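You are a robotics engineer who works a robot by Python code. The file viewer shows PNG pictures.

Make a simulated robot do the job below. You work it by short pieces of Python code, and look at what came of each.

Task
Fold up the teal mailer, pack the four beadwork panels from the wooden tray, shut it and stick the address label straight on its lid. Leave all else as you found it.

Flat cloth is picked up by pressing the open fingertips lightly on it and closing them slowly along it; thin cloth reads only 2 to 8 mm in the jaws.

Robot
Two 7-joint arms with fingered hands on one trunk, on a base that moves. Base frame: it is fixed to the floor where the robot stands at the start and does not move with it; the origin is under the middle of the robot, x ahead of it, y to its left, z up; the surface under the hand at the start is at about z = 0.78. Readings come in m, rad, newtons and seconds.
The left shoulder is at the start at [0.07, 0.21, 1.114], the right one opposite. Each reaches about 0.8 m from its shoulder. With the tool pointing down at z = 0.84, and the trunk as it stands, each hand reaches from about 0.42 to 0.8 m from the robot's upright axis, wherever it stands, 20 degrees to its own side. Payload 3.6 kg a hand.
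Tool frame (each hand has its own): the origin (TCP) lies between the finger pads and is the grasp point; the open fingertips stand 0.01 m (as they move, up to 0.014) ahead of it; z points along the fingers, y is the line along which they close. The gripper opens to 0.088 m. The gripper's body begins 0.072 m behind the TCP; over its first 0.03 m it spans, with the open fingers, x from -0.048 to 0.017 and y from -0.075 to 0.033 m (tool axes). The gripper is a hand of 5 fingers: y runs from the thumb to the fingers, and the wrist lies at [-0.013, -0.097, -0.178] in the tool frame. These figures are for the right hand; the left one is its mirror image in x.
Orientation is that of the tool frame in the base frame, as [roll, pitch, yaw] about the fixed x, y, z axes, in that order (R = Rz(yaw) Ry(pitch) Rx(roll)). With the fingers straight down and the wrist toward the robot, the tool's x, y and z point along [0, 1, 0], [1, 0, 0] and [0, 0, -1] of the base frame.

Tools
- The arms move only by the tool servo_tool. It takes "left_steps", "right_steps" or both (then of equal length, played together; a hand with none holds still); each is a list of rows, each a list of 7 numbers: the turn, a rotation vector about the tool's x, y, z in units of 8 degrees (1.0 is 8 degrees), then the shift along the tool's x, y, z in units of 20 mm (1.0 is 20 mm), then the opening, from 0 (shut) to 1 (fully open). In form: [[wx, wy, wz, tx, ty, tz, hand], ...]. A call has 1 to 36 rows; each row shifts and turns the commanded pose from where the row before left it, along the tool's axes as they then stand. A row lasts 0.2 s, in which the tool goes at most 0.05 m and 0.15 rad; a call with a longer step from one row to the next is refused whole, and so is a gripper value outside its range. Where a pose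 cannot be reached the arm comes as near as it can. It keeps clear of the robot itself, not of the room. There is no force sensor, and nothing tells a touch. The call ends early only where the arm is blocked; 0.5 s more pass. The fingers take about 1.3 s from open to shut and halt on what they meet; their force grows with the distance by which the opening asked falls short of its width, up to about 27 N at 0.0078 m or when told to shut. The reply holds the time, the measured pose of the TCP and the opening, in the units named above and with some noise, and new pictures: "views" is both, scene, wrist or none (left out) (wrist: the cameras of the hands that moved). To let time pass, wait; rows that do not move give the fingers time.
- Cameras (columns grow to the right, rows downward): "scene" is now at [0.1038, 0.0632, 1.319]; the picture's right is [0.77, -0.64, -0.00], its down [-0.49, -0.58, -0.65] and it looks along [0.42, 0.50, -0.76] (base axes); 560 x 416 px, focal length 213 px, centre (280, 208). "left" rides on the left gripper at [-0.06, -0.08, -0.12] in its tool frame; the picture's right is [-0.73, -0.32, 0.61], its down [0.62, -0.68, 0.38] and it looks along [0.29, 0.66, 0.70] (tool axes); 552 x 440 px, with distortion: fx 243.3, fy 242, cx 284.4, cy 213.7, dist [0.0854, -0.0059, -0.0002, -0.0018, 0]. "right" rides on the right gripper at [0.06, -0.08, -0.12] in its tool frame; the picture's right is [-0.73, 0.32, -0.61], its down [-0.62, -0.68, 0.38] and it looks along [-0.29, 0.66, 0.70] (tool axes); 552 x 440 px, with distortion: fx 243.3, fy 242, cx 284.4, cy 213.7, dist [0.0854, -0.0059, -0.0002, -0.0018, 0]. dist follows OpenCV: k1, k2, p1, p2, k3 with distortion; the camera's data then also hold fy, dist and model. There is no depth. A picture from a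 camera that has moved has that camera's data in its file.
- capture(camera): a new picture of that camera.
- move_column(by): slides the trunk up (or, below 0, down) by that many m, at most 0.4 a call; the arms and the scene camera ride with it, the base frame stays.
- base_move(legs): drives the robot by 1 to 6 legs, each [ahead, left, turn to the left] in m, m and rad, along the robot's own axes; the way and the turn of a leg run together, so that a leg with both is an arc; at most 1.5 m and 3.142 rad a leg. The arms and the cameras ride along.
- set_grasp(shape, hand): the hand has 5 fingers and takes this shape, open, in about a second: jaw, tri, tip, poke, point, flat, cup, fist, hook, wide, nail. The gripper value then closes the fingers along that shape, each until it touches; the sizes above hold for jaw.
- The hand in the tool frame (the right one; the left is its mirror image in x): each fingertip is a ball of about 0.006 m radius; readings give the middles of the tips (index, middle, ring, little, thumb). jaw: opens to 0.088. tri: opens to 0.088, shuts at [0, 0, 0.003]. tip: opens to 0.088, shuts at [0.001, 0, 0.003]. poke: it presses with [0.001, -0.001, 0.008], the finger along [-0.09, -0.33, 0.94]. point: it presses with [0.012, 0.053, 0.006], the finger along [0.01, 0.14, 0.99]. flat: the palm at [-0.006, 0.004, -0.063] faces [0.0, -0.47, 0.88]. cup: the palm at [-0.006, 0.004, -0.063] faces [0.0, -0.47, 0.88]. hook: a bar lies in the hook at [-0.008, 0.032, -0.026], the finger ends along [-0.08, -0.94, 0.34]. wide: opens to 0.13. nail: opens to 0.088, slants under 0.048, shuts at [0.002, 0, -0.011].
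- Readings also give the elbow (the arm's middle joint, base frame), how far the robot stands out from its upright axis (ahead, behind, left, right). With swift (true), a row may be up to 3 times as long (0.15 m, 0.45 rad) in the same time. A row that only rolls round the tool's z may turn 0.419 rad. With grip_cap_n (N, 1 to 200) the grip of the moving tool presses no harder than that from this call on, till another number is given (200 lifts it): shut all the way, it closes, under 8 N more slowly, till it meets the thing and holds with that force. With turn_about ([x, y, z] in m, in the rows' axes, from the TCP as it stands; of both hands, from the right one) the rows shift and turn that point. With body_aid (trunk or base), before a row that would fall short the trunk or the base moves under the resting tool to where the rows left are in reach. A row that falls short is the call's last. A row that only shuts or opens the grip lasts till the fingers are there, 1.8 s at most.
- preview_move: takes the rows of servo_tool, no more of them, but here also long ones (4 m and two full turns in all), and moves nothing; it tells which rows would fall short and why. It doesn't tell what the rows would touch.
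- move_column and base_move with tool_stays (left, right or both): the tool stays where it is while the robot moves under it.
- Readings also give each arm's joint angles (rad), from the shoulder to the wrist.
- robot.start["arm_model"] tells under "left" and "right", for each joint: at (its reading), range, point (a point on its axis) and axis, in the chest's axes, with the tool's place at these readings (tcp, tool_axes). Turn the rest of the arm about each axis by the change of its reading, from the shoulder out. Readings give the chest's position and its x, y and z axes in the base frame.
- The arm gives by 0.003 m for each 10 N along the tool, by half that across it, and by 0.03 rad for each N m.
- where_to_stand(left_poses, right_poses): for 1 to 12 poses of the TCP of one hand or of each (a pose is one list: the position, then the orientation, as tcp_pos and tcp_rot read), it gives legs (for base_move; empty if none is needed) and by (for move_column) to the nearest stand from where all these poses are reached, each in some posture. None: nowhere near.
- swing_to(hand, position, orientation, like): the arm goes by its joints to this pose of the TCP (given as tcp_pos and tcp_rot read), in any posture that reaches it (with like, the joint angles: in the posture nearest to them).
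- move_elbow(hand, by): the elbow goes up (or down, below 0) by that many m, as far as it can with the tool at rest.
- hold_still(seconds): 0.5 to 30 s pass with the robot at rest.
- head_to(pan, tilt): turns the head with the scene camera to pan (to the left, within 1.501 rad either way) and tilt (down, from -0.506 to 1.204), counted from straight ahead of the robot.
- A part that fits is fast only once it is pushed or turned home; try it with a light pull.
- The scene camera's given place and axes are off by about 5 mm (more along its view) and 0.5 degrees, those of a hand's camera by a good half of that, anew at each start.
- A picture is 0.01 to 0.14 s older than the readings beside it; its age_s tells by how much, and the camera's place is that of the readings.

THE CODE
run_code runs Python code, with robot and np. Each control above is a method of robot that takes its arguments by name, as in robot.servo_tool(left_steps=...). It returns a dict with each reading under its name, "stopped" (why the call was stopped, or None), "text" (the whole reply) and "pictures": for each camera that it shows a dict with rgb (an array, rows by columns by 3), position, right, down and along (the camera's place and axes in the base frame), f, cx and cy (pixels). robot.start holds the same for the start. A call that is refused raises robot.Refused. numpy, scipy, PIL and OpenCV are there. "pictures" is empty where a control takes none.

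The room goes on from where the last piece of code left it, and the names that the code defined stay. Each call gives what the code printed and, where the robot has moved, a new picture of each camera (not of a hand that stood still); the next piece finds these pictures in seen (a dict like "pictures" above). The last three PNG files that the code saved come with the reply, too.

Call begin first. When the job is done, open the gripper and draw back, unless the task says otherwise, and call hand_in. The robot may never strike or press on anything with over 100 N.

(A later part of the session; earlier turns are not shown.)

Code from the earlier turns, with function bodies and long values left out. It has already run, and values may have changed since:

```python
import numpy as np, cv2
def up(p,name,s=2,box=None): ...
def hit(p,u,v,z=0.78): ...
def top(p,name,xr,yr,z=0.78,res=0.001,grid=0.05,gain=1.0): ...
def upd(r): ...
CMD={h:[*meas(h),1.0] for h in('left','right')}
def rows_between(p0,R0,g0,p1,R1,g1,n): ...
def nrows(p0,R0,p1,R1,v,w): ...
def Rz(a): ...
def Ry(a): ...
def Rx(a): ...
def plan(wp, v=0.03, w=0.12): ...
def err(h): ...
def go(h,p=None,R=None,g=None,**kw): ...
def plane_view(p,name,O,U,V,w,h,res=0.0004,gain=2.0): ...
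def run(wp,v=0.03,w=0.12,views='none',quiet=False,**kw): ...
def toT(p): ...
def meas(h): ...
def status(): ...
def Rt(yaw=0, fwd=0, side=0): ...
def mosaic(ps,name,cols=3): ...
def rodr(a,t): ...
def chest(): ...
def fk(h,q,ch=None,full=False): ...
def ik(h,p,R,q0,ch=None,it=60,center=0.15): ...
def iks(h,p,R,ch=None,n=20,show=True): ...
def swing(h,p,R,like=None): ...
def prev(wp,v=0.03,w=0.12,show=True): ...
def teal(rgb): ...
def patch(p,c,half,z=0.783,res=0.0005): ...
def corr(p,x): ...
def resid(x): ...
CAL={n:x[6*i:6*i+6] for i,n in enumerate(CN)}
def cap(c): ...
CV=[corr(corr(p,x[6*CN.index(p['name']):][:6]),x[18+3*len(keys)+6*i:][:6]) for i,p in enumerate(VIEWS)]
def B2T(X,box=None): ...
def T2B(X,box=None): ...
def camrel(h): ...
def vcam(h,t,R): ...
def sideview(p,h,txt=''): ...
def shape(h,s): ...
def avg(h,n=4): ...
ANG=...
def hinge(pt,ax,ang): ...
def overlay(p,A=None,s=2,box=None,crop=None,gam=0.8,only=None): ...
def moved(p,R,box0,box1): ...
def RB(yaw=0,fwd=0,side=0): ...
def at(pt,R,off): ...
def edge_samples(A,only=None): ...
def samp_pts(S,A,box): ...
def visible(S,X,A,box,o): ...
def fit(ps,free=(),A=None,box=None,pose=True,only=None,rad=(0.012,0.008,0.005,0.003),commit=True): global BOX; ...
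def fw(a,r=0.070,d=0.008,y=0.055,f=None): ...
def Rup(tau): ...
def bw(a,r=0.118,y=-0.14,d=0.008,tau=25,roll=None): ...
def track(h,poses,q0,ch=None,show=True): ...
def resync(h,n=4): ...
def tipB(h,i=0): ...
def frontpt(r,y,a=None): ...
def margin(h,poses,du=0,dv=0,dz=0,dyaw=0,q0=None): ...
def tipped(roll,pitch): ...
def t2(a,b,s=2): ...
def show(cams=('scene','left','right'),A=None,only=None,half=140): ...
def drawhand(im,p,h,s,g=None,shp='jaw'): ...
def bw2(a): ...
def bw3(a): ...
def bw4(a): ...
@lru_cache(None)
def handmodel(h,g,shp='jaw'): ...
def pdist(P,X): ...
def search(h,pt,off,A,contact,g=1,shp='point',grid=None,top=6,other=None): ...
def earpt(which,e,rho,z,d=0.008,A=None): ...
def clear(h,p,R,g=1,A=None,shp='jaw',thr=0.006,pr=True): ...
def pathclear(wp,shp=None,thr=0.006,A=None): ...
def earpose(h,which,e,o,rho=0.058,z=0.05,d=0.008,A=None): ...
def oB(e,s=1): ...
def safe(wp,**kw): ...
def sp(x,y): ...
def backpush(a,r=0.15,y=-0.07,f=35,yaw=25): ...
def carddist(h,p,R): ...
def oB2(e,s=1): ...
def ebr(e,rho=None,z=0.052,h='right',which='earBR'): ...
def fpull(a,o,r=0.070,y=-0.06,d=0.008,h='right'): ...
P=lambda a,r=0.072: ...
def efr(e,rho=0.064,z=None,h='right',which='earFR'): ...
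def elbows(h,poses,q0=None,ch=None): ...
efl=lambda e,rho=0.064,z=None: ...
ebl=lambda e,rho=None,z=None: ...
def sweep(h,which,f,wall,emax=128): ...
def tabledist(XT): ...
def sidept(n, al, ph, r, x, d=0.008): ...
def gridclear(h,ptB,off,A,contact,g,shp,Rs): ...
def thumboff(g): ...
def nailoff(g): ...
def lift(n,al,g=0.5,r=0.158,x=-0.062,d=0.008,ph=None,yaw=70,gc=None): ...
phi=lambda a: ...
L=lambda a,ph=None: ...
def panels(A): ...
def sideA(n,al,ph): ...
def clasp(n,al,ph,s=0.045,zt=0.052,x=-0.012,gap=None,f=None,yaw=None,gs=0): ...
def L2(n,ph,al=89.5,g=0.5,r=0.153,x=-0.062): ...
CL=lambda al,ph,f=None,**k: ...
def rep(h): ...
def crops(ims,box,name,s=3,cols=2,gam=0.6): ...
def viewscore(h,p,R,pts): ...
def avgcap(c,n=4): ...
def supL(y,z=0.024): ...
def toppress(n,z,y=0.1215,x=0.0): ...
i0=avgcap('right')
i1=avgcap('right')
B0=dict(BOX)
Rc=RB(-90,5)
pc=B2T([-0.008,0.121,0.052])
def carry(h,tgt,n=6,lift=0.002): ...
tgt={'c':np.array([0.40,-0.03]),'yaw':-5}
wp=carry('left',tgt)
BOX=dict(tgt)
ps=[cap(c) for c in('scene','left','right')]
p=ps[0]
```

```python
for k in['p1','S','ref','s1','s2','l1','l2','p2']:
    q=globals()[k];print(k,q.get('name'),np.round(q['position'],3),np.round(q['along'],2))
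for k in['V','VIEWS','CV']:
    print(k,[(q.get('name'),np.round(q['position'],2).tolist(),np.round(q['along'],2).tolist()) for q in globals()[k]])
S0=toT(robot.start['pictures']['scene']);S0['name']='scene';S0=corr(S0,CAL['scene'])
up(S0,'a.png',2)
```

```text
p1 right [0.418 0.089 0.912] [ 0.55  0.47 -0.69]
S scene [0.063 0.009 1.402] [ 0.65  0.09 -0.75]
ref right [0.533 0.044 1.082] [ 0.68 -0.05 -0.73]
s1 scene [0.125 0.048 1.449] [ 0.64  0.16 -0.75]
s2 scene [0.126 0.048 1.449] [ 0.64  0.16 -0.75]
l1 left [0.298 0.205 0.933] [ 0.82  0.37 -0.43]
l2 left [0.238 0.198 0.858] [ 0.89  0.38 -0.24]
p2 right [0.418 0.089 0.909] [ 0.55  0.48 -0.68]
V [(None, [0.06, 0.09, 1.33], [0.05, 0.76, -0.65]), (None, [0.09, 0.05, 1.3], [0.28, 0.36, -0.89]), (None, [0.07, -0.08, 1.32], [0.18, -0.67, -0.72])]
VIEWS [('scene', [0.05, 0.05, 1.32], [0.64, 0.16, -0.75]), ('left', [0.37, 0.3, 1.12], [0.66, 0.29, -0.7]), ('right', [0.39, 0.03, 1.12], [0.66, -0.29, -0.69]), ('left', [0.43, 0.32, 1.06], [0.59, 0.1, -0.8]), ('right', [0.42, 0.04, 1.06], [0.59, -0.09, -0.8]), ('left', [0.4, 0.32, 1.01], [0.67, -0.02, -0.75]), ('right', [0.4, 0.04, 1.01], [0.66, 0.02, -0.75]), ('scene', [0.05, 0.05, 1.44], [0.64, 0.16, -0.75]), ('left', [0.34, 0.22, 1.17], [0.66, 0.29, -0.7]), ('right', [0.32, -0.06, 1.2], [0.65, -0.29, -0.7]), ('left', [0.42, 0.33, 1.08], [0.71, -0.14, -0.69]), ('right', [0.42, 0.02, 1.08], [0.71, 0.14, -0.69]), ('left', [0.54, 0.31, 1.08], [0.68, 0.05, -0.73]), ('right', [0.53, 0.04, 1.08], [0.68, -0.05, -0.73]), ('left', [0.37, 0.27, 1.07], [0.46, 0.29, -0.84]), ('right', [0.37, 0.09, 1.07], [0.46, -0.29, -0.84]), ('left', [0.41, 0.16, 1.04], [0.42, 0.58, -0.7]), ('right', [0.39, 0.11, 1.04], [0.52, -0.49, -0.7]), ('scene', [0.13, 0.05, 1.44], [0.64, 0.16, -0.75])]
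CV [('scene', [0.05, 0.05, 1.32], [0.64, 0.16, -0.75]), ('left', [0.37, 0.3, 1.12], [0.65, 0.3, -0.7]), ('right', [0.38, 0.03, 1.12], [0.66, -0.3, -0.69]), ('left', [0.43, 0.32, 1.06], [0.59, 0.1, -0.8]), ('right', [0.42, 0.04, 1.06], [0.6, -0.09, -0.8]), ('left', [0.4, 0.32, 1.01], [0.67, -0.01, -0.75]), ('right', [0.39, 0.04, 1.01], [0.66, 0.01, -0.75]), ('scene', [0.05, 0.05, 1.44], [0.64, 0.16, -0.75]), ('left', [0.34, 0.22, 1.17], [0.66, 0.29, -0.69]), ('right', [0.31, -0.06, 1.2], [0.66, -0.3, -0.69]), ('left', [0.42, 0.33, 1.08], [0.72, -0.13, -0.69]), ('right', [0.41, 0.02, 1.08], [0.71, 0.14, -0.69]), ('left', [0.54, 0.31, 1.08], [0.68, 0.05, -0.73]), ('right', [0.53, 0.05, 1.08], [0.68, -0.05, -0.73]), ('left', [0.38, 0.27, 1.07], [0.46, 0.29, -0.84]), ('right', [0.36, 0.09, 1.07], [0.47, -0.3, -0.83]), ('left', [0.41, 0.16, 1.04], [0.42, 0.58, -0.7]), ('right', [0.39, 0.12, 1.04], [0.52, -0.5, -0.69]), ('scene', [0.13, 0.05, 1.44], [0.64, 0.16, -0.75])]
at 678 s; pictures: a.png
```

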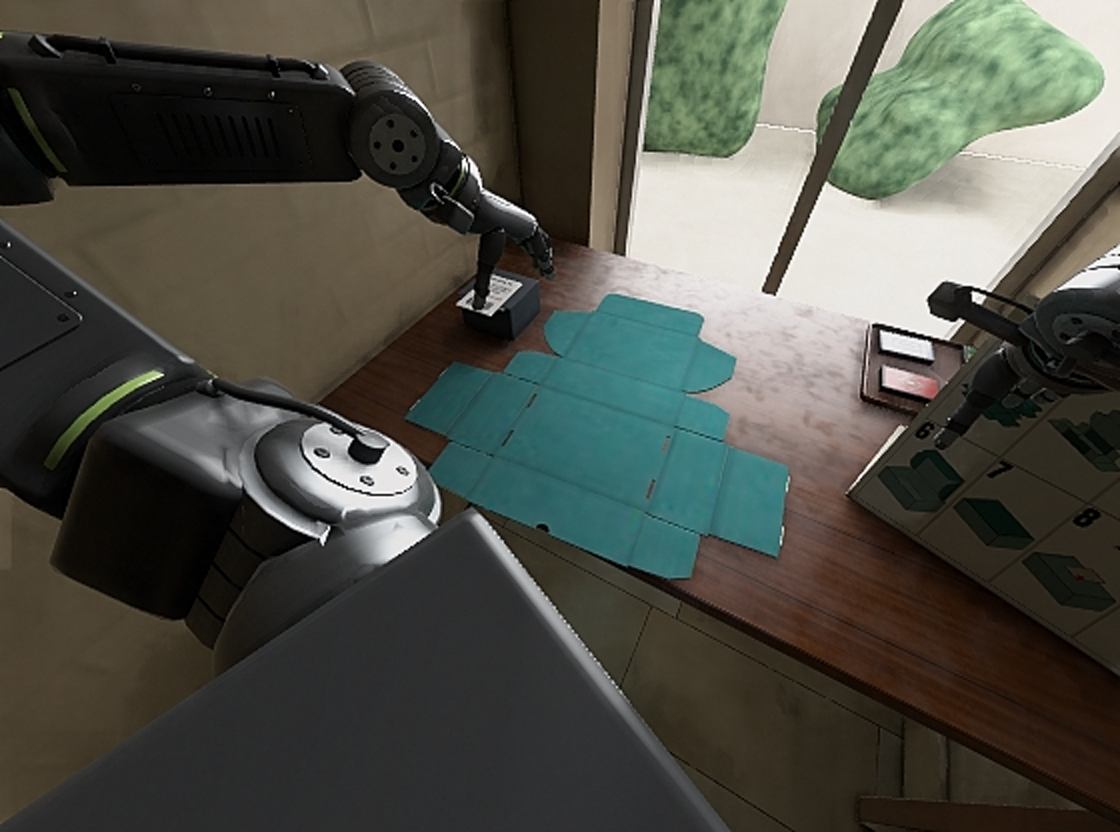

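```python
top(CV[7],'a.png',(0.3,1.1),(-0.7,0.3))
top(CV[0],'b.png',(0.3,1.1),(-0.7,0.3))
up(CV[17],'c.png',2)
```

```text
at 678 s; pictures: a.png, b.png, c.png
```

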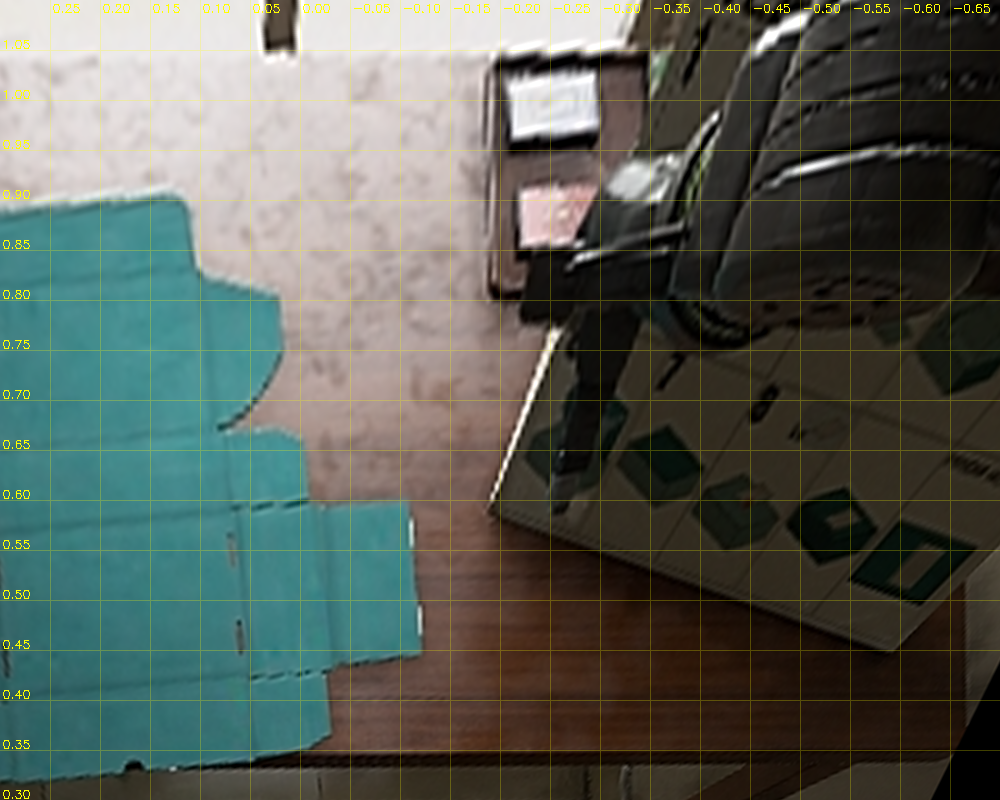

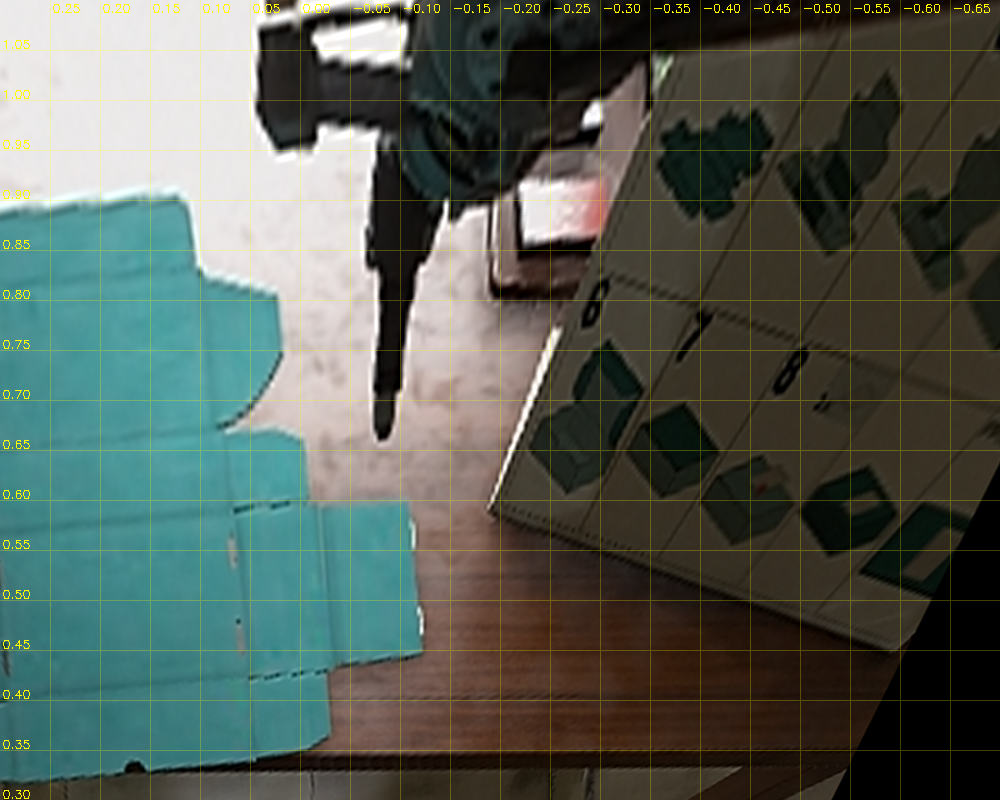

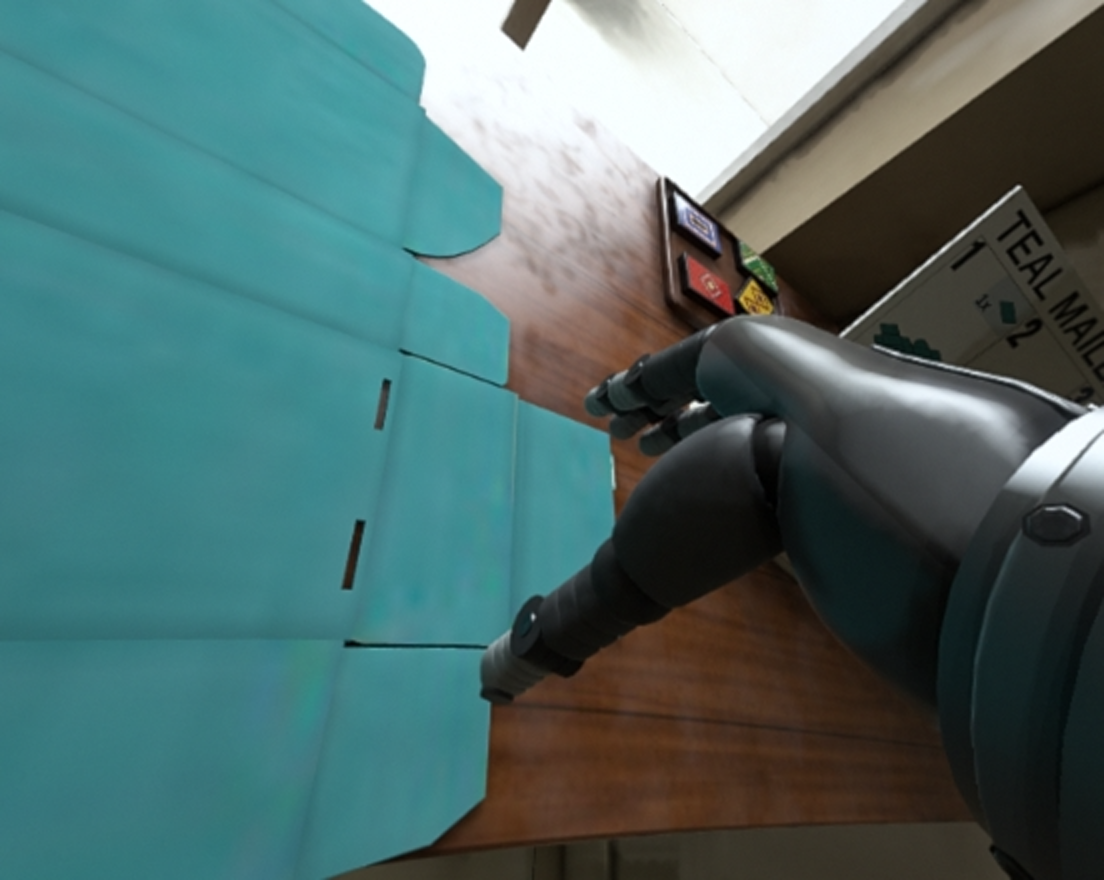

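```python
CARD0=(np.array([0.588,-0.189]),np.array([0.449,-0.591]))
CARD=np.array([[0.675,-0.235,0.78],[0.457,-0.603,0.78],[0.572,-0.67,1.05],[0.79,-0.30,1.05]])
a,b=fit(ps,['front','back','lid'],box={'c':np.array([0.4663,-0.0075]),'yaw':29.6},commit=True)
pivT=meas('left')[0];pivB=T2B(pivT);print(pivB)
def boxabout(yaw): return {'c':(pivT-Rz(yaw)@pivB)[:2],'yaw':yaw}
def cage(yaw,z=0.066,g=0.16):
    b=boxabout(yaw);R=Rt(np.interp(yaw,[-6,30],[24,45]),8,22)
    return B2T([-0.085,-0.085,z],b),R,g
shape('right','tip')
y0=BOX['yaw']
wp=[{'right':(cage(y0,0.135)[0],cage(y0)[1],0.5)},{'right':cage(y0,g=0.5),'v':0.015},{'right':cage(y0),'n':3}]
wp2=[{'right':cage(y)} for y in np.linspace(y0,-6,8)[1:]]
pathclear(wp,thr=0.006);print(margin('right',[w['right'] for w in wp+wp2]));print(prev(wp+wp2))
```

```text
fit [ 0.4666 -0.0072] 29.42 {'front': np.float64(86.1), 'back': np.float64(83.6), 'lid': np.float64(4.3)} n [235, 66, 168] med 0.53
[-0.00575814  0.11860911  0.0526    ]
right 15 {'ring-front': (2, 11), 'ring-earFR': (2, 11), 'little-earFR': (3, 11), 'thumb-front': (3, 14), 'middle-front': (5, 11), 'index-front': (5, 14)}
([-0.02, 0.17, 0.23, 0.28, 0.12, 0.13, 0.26, 0.3, 0.23, 0.16], array([ 0.92,  1.22, -1.73,  2.35,  0.03, -0.63,  1.64]))
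True
at 679 s; pictures: scene, right
```

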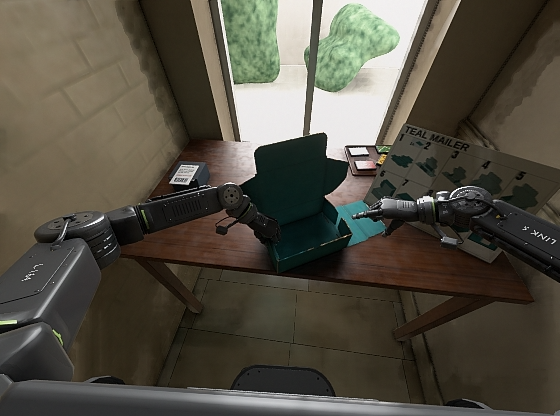

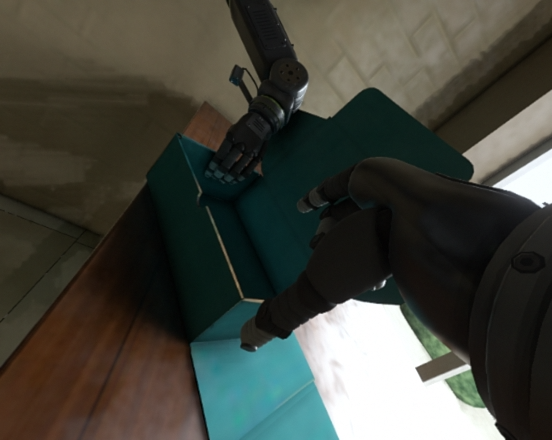

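```python
def cage(yaw,z=0.071,g=0.16):
    b=boxabout(yaw);R=Rt(np.interp(yaw,[-6,30],[26,46]),10,17)
    return B2T([-0.087,-0.08,z],b),R,g
wp=[{'right':(cage(y0,0.135)[0],cage(y0)[1],0.5)},{'right':cage(y0,g=0.5),'v':0.015},{'right':cage(y0),'n':3}]
pathclear(wp,thr=0.006)
safe(wp);safe([{'right':cage(y)} for y in(25,20,15,12)],v=0.02)
BOX=boxabout(13);ps=[cap(c) for c in('scene','left','right')]
fit(ps,['front','back','lid'],commit=True);rep('left');show()
```

```text
right 14 {'index-front': (4, 13), 'thumb-front': (5, 13)}
right at [ 0.4314 -0.1213  0.8511] err mm [ 1.3 -1.7  0.1] deg [ 0.1 -0.  -0.4] w 0.0143
right at [ 0.3655 -0.1186  0.8504] err mm [ 0.3 -0.7 -0.6] deg [-0.  -0.1 -0.3] w 0.0153
fit [ 0.4318 -0.0183] 13.3 {'front': np.float64(89.0), 'back': np.float64(84.3), 'lid': np.float64(5.0)} n [80, 37, 45] med 0.62
w 0.0083 [-0.0004  0.1224  0.0501] [-0.0104  0.1084  0.0496] [0.0029 0.1035 0.0507] [0.0174 0.1007 0.0542]
at 685 s; pictures: scene, right, a.png, b.png, c.png
```

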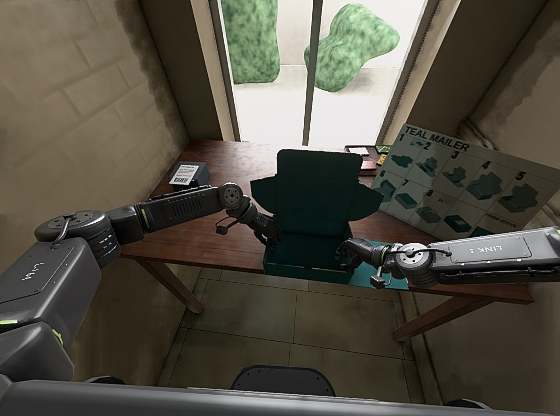

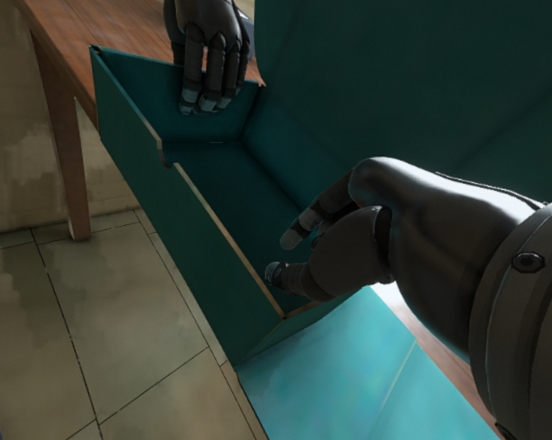

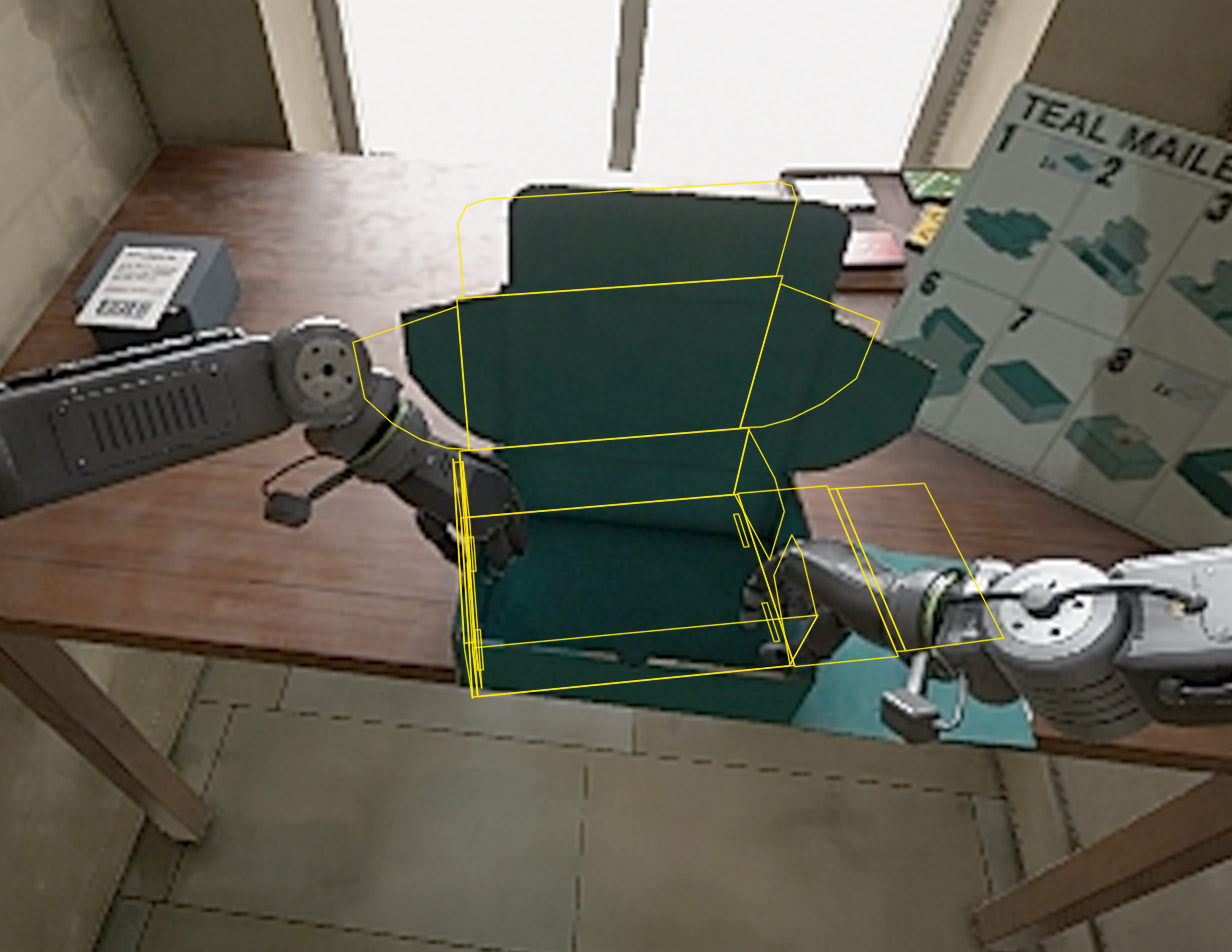

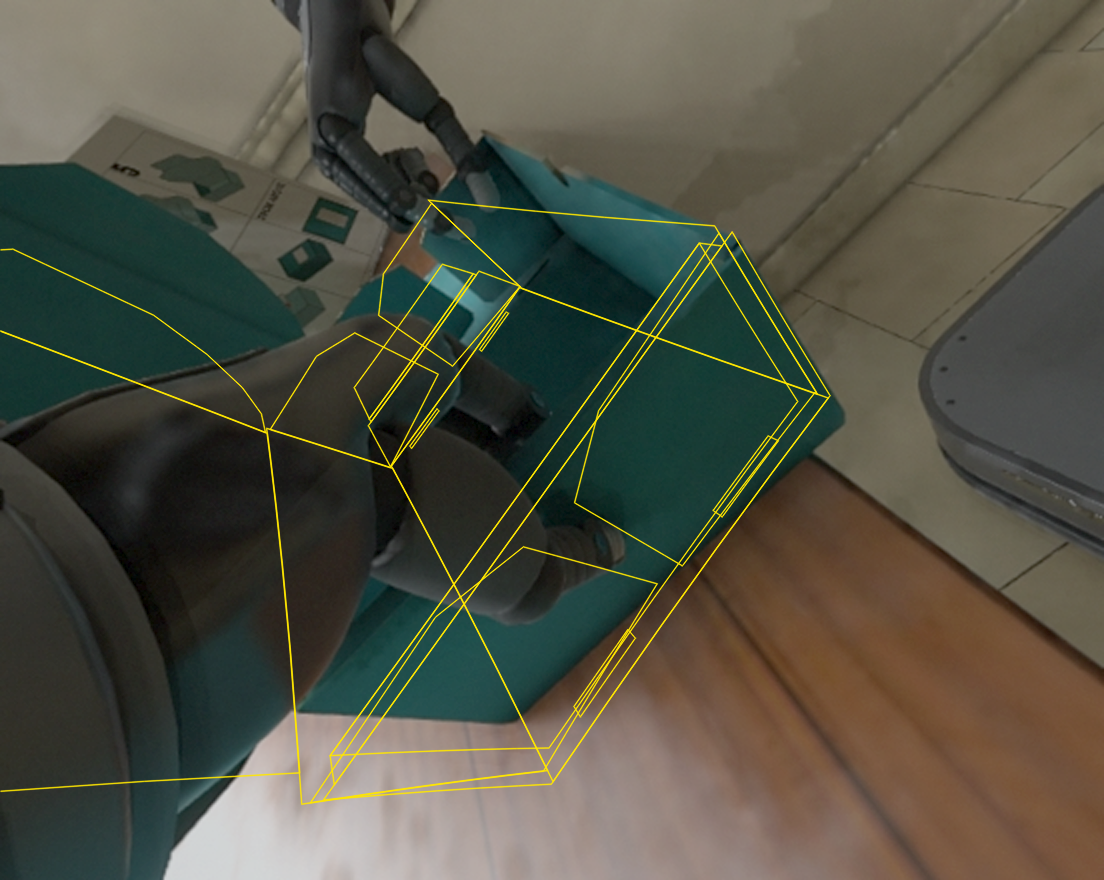

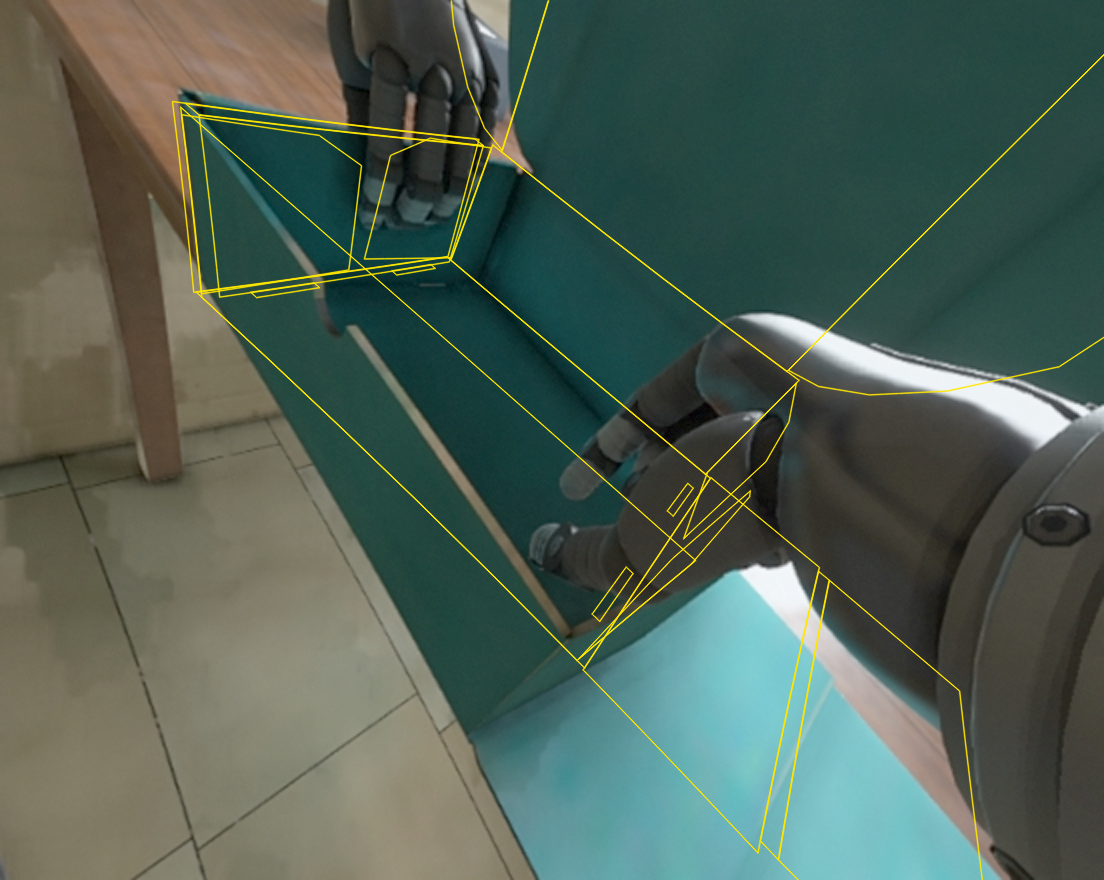

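```python
for yw in(-3,0,3):
    a,b=fit(ps,['front','back','lid'],A={**ANG,'front':88,'back':86,'lid':2},box=boxabout(yw),commit=False)
a,b=fit(ps,['front','back','lid','earFR','earBR','dustR'],A={**ANG,'front':88,'back':86,'lid':2},box=boxabout(0),commit=True)
rep('right');rep('left');clear('right',*meas('right'),0.16,None,'tip',0.012);show()
```

```text
fit [ 0.4111 -0.0291] 0.53 {'front': np.float64(87.8), 'back': np.float64(89.9), 'lid': np.float64(-8.8)} n [212, 120, 157] med 0.56
fit [ 0.4111 -0.0292] 0.6 {'front': np.float64(88.2), 'back': np.float64(84.0), 'lid': np.float64(0.4)} n [220, 131, 158] med 0.56
fit [ 0.411  -0.0291] 0.63 {'front': np.float64(88.9), 'back': np.float64(83.9), 'lid': np.float64(0.4)} n [220, 123, 157] med 0.55
fit [ 0.4111 -0.0291] 0.63 {'front': np.float64(88.7), 'back': np.float64(84.2), 'lid': np.float64(0.2), 'earFR': np.float64(77.1), 'earBR': np.float64(83.1), 'dustR': np.float64(14.0)} n [220, 136, 160] med 0.54
w 0.0153 [-0.0583 -0.0957  0.0665] [-0.037  -0.0816  0.0707] [-0.0438 -0.1093  0.1052] [-0.0389 -0.1245  0.1077]
w 0.0083 [-0.0064  0.1299  0.0501] [-0.0131  0.1141  0.0496] [0.0009 0.1122 0.0507] [0.0157 0.1127 0.0542]
    {'thumb-earFR': 11}
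at 685 s; pictures: a.png, b.png, c.png
```

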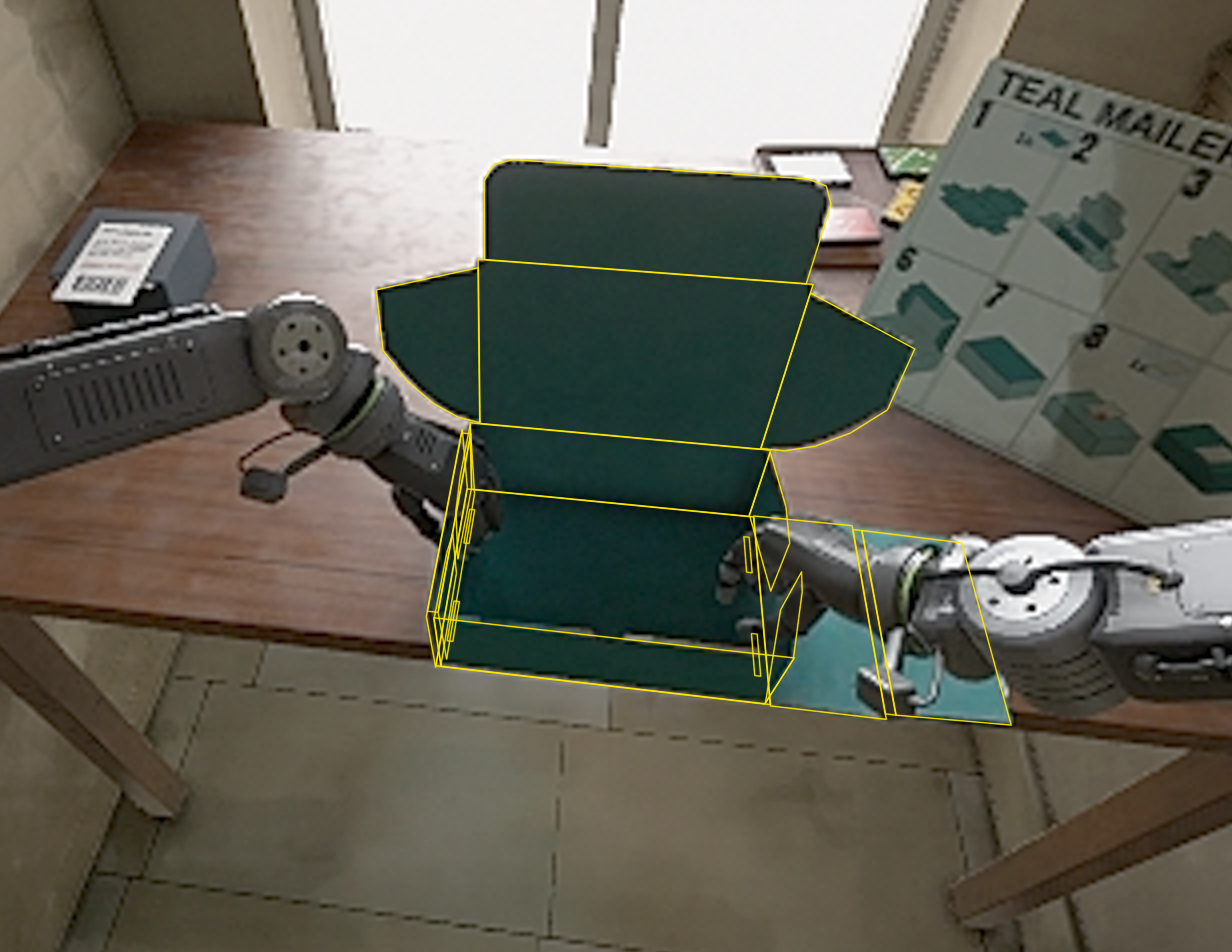

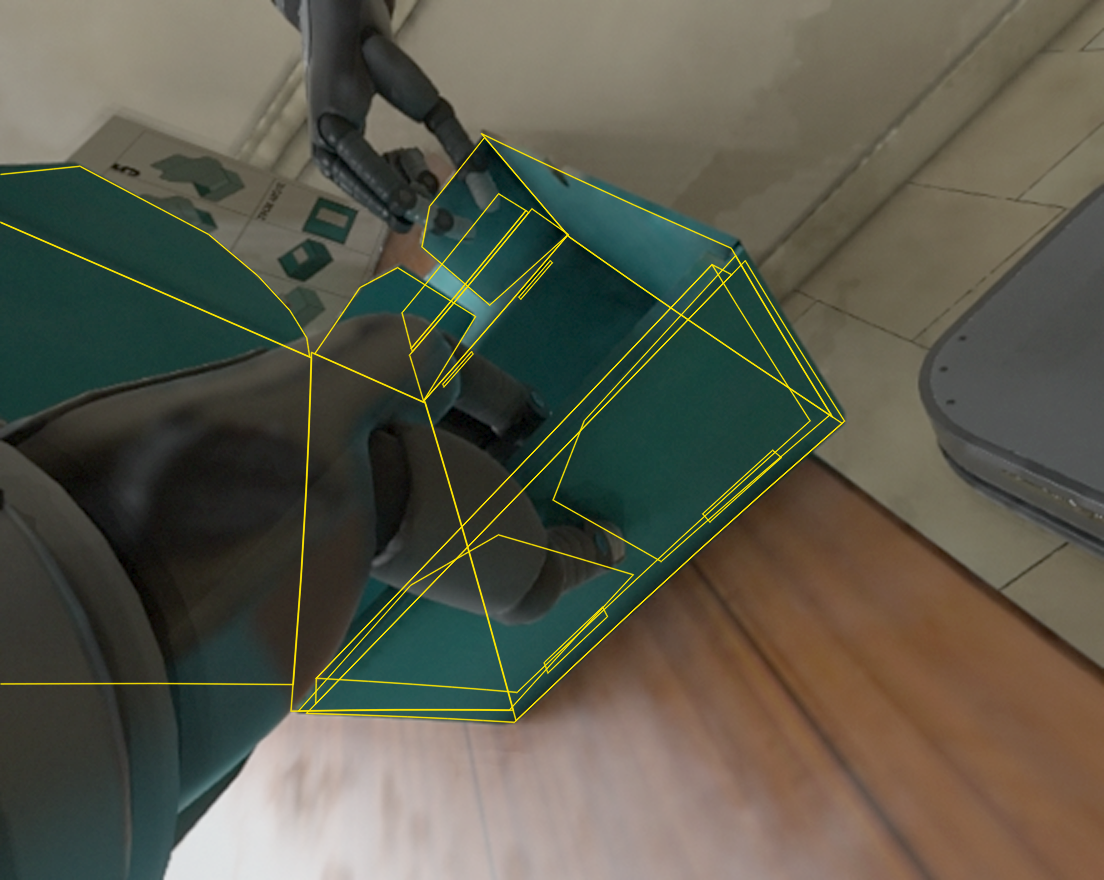

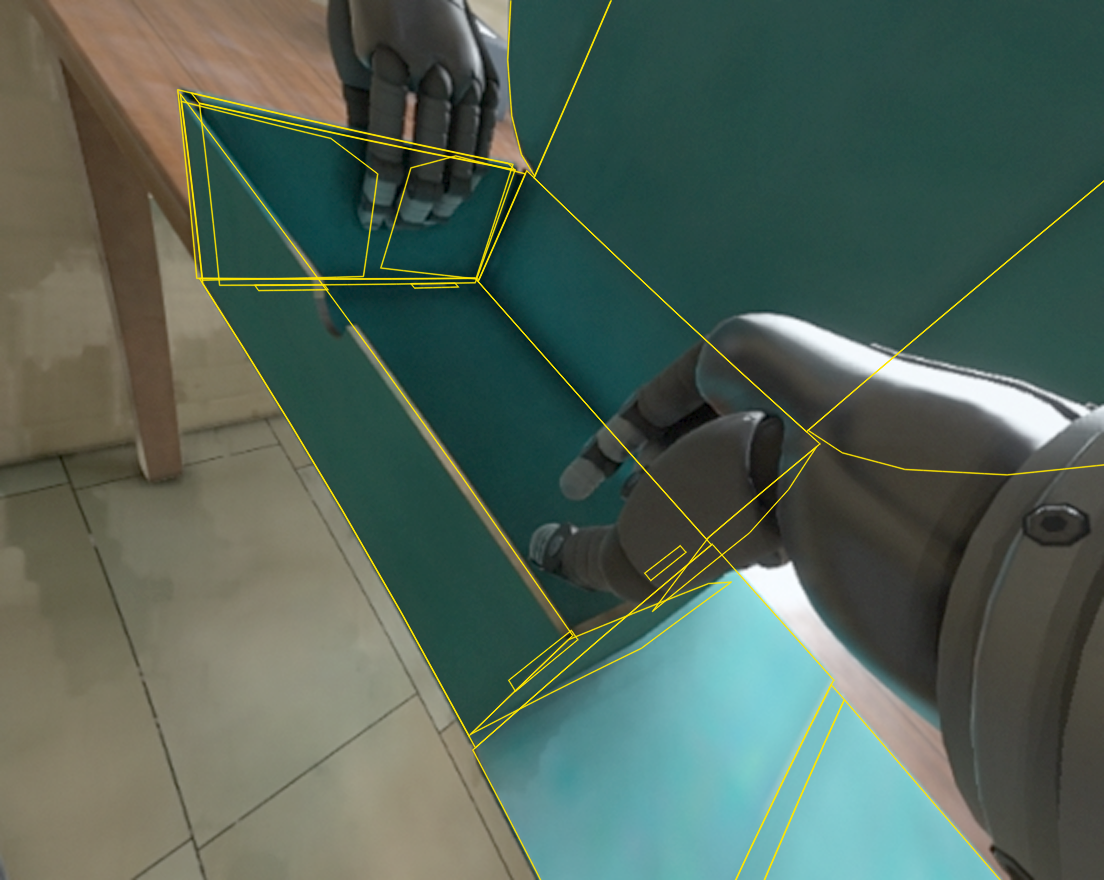

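```python
tgt={'c':np.array([0.394,-0.03]),'yaw':-4}
pl_,Rl_,_=CMD['left'];pr_,Rr_,_=CMD['right']
pr1=pr_+Rz(BOX['yaw'])@np.array([-0.0175,0,0])
ql,_=moved(pl_,Rl_,BOX,tgt);qr,_=moved(pr1,Rr_,BOX,tgt)
safe([{'right':(pr1,None,None),'v':0.01},{'right':(qr,None,None),'left':(ql,Rz(-4)@Rt(-90,5),None),'v':0.008},{'right':(qr+[0.012,0,0],None,None)}])
upd(robot.hold_still(seconds=1.0))
BOX=dict(tgt);ps=[cap(c) for c in('scene','left','right')]
fit(ps,['front','back','lid','earFR','earBR'],commit=True);show(('scene',))
```

```text
left at [0.3984 0.0926 0.832 ] err mm [ 3.2  1.  -0. ] deg [-0.2  0.2 -0.2] w 0.0071
right at [ 0.3364 -0.1138  0.8512] err mm [ 0.8 -0.3  0.2] deg [-0.  -0.1 -0.2] w 0.0138
fit [ 0.3986 -0.0277] -2.27 {'front': np.float64(88.5), 'back': np.float64(83.4), 'lid': np.float64(2.3), 'earFR': np.float64(78.2), 'earBR': np.float64(83.6)} n [225, 131, 148] med 0.5
at 688 s; pictures: scene, right, left, a.png
```

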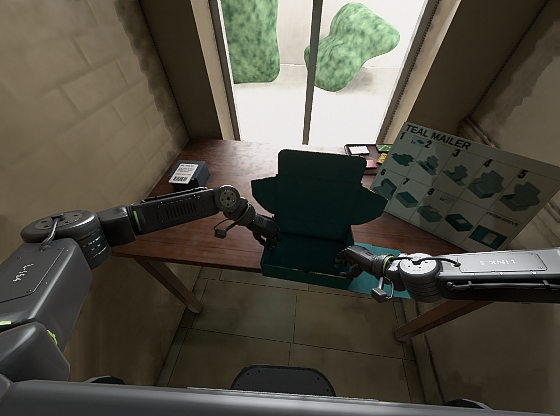

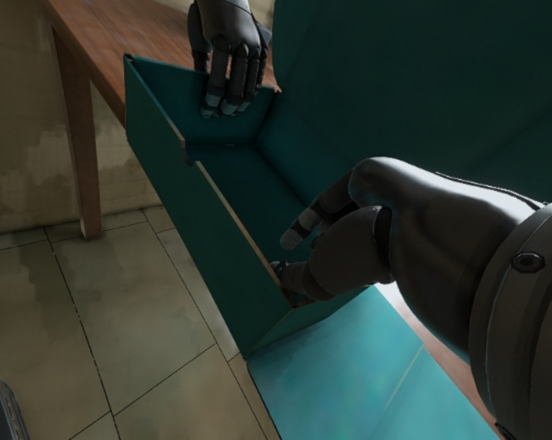

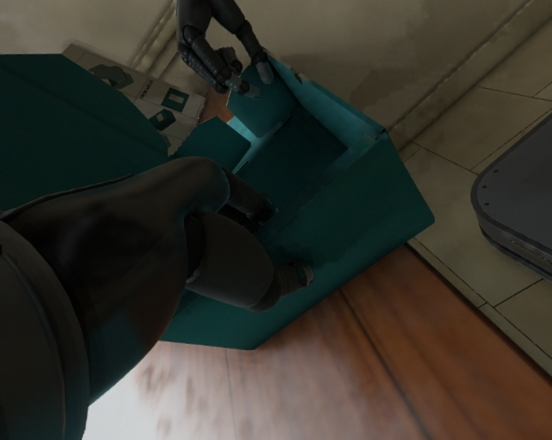

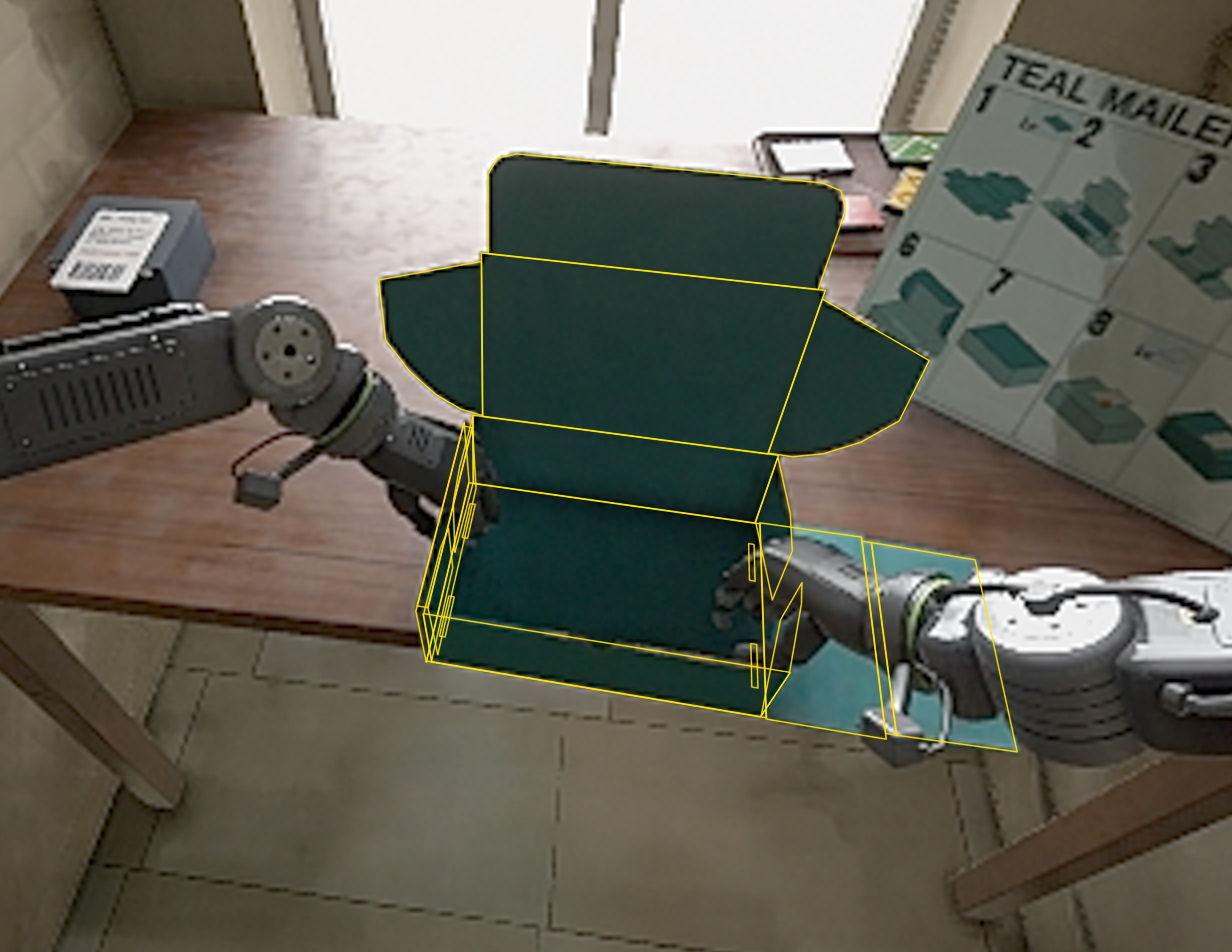

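```python
safe([{'right':(qr+[-0.011,0,0],None,None),'left':(ql+[-0.003,0,0],Rz(-6)@Rt(-90,5),None),'v':0.008}])
safe([{'left':(None,None,0.45),'n':4}],grip_cap_n=200)
safe([{'right':(qr+[0.008,0,0],None,None),'v':0.01},{'right':(qr+[0.008,-0.01,0.06],None,None),'left':(CMD['left'][0]+[0,0,0.065],None,None)},{'right':(np.array([0.37,-0.26,0.93]),Rt(55,25),0.5)}])
ps=[cap(c) for c in('scene','left','right')]
fit(ps,['front','back','lid','earFR','earBR'],box={'c':np.array([0.392,-0.028]),'yaw':-4.5},commit=True)
Rh=RB(-84,-1)
wp=[{'left':(B2T([-0.008,0.035,0.115]),RB(-86,3),0.75)},{'left':(B2T([-0.008,0.033,0.035]),Rh,None)},{'left':(B2T([-0.008,0.033,0.005]),Rh,None),'v':0.005}]
pathclear(wp,thr=0.012);safe(wp)
ps=[cap(c) for c in('scene','left','right')]
fit(ps,['front','back','lid','earFR','earBR','dustR'],commit=True);show()
```

```text
left at [0.3939 0.0921 0.8331] err mm [1.6 0.5 1.1] deg [ 0.3 -0.1 -0.4] w 0.0072
right at [ 0.3127 -0.1143  0.8505] err mm [ 0.1 -0.7 -0.5] deg [-0.1 -0.2 -0.3] w 0.0129
left at [0.3941 0.093  0.8327] err mm [1.8 1.5 0.7] deg [-0.1 -0.  -0.1] w 0.0392
left at [0.3941 0.0932 0.897 ] err mm [1.8 1.6 0. ] deg [ 0.  -0.1 -0.1] w 0.0392
right at [ 0.3697 -0.2609  0.9274] err mm [-0.3 -0.9 -2.6] deg [ 0.1 -0.2 -0.2] w 0.0428
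fit [ 0.3831 -0.0291] -7.08 {'front': np.float64(87.5), 'back': np.float64(86.1), 'lid': np.float64(-0.3), 'earFR': np.float64(85.2), 'earBR': np.float64(81.7)} n [285, 143, 214] med 0.58
left 18 {'middle-base': (-7, 17), 'index-base': (-7, 17), 'thumb-base': (-6, 17), 'ring-base': (-5, 17), 'middle-table': (-5, 17), 'index-table': (-4, 17), 'thumb-table': (-3, 17), 'ring-table': (-2, 17), 'little-base': (9, 17)}
left at [0.3807 0.005  0.7914] err mm [1.4 0.4 6.4] deg [-1.1 -0.   0. ] w 0.0627
fit [ 0.3809 -0.03  ] -7.2 {'front': np.float64(88.8), 'back': np.float64(85.6), 'lid': np.float64(0.1), 'earFR': np.float64(87.1), 'earBR': np.float64(82.9), 'dustR': np.float64(5.2)} n [219, 98, 222] med 0.54
at 697 s; pictures: scene, right, left, a.png, b.png, c.png
```

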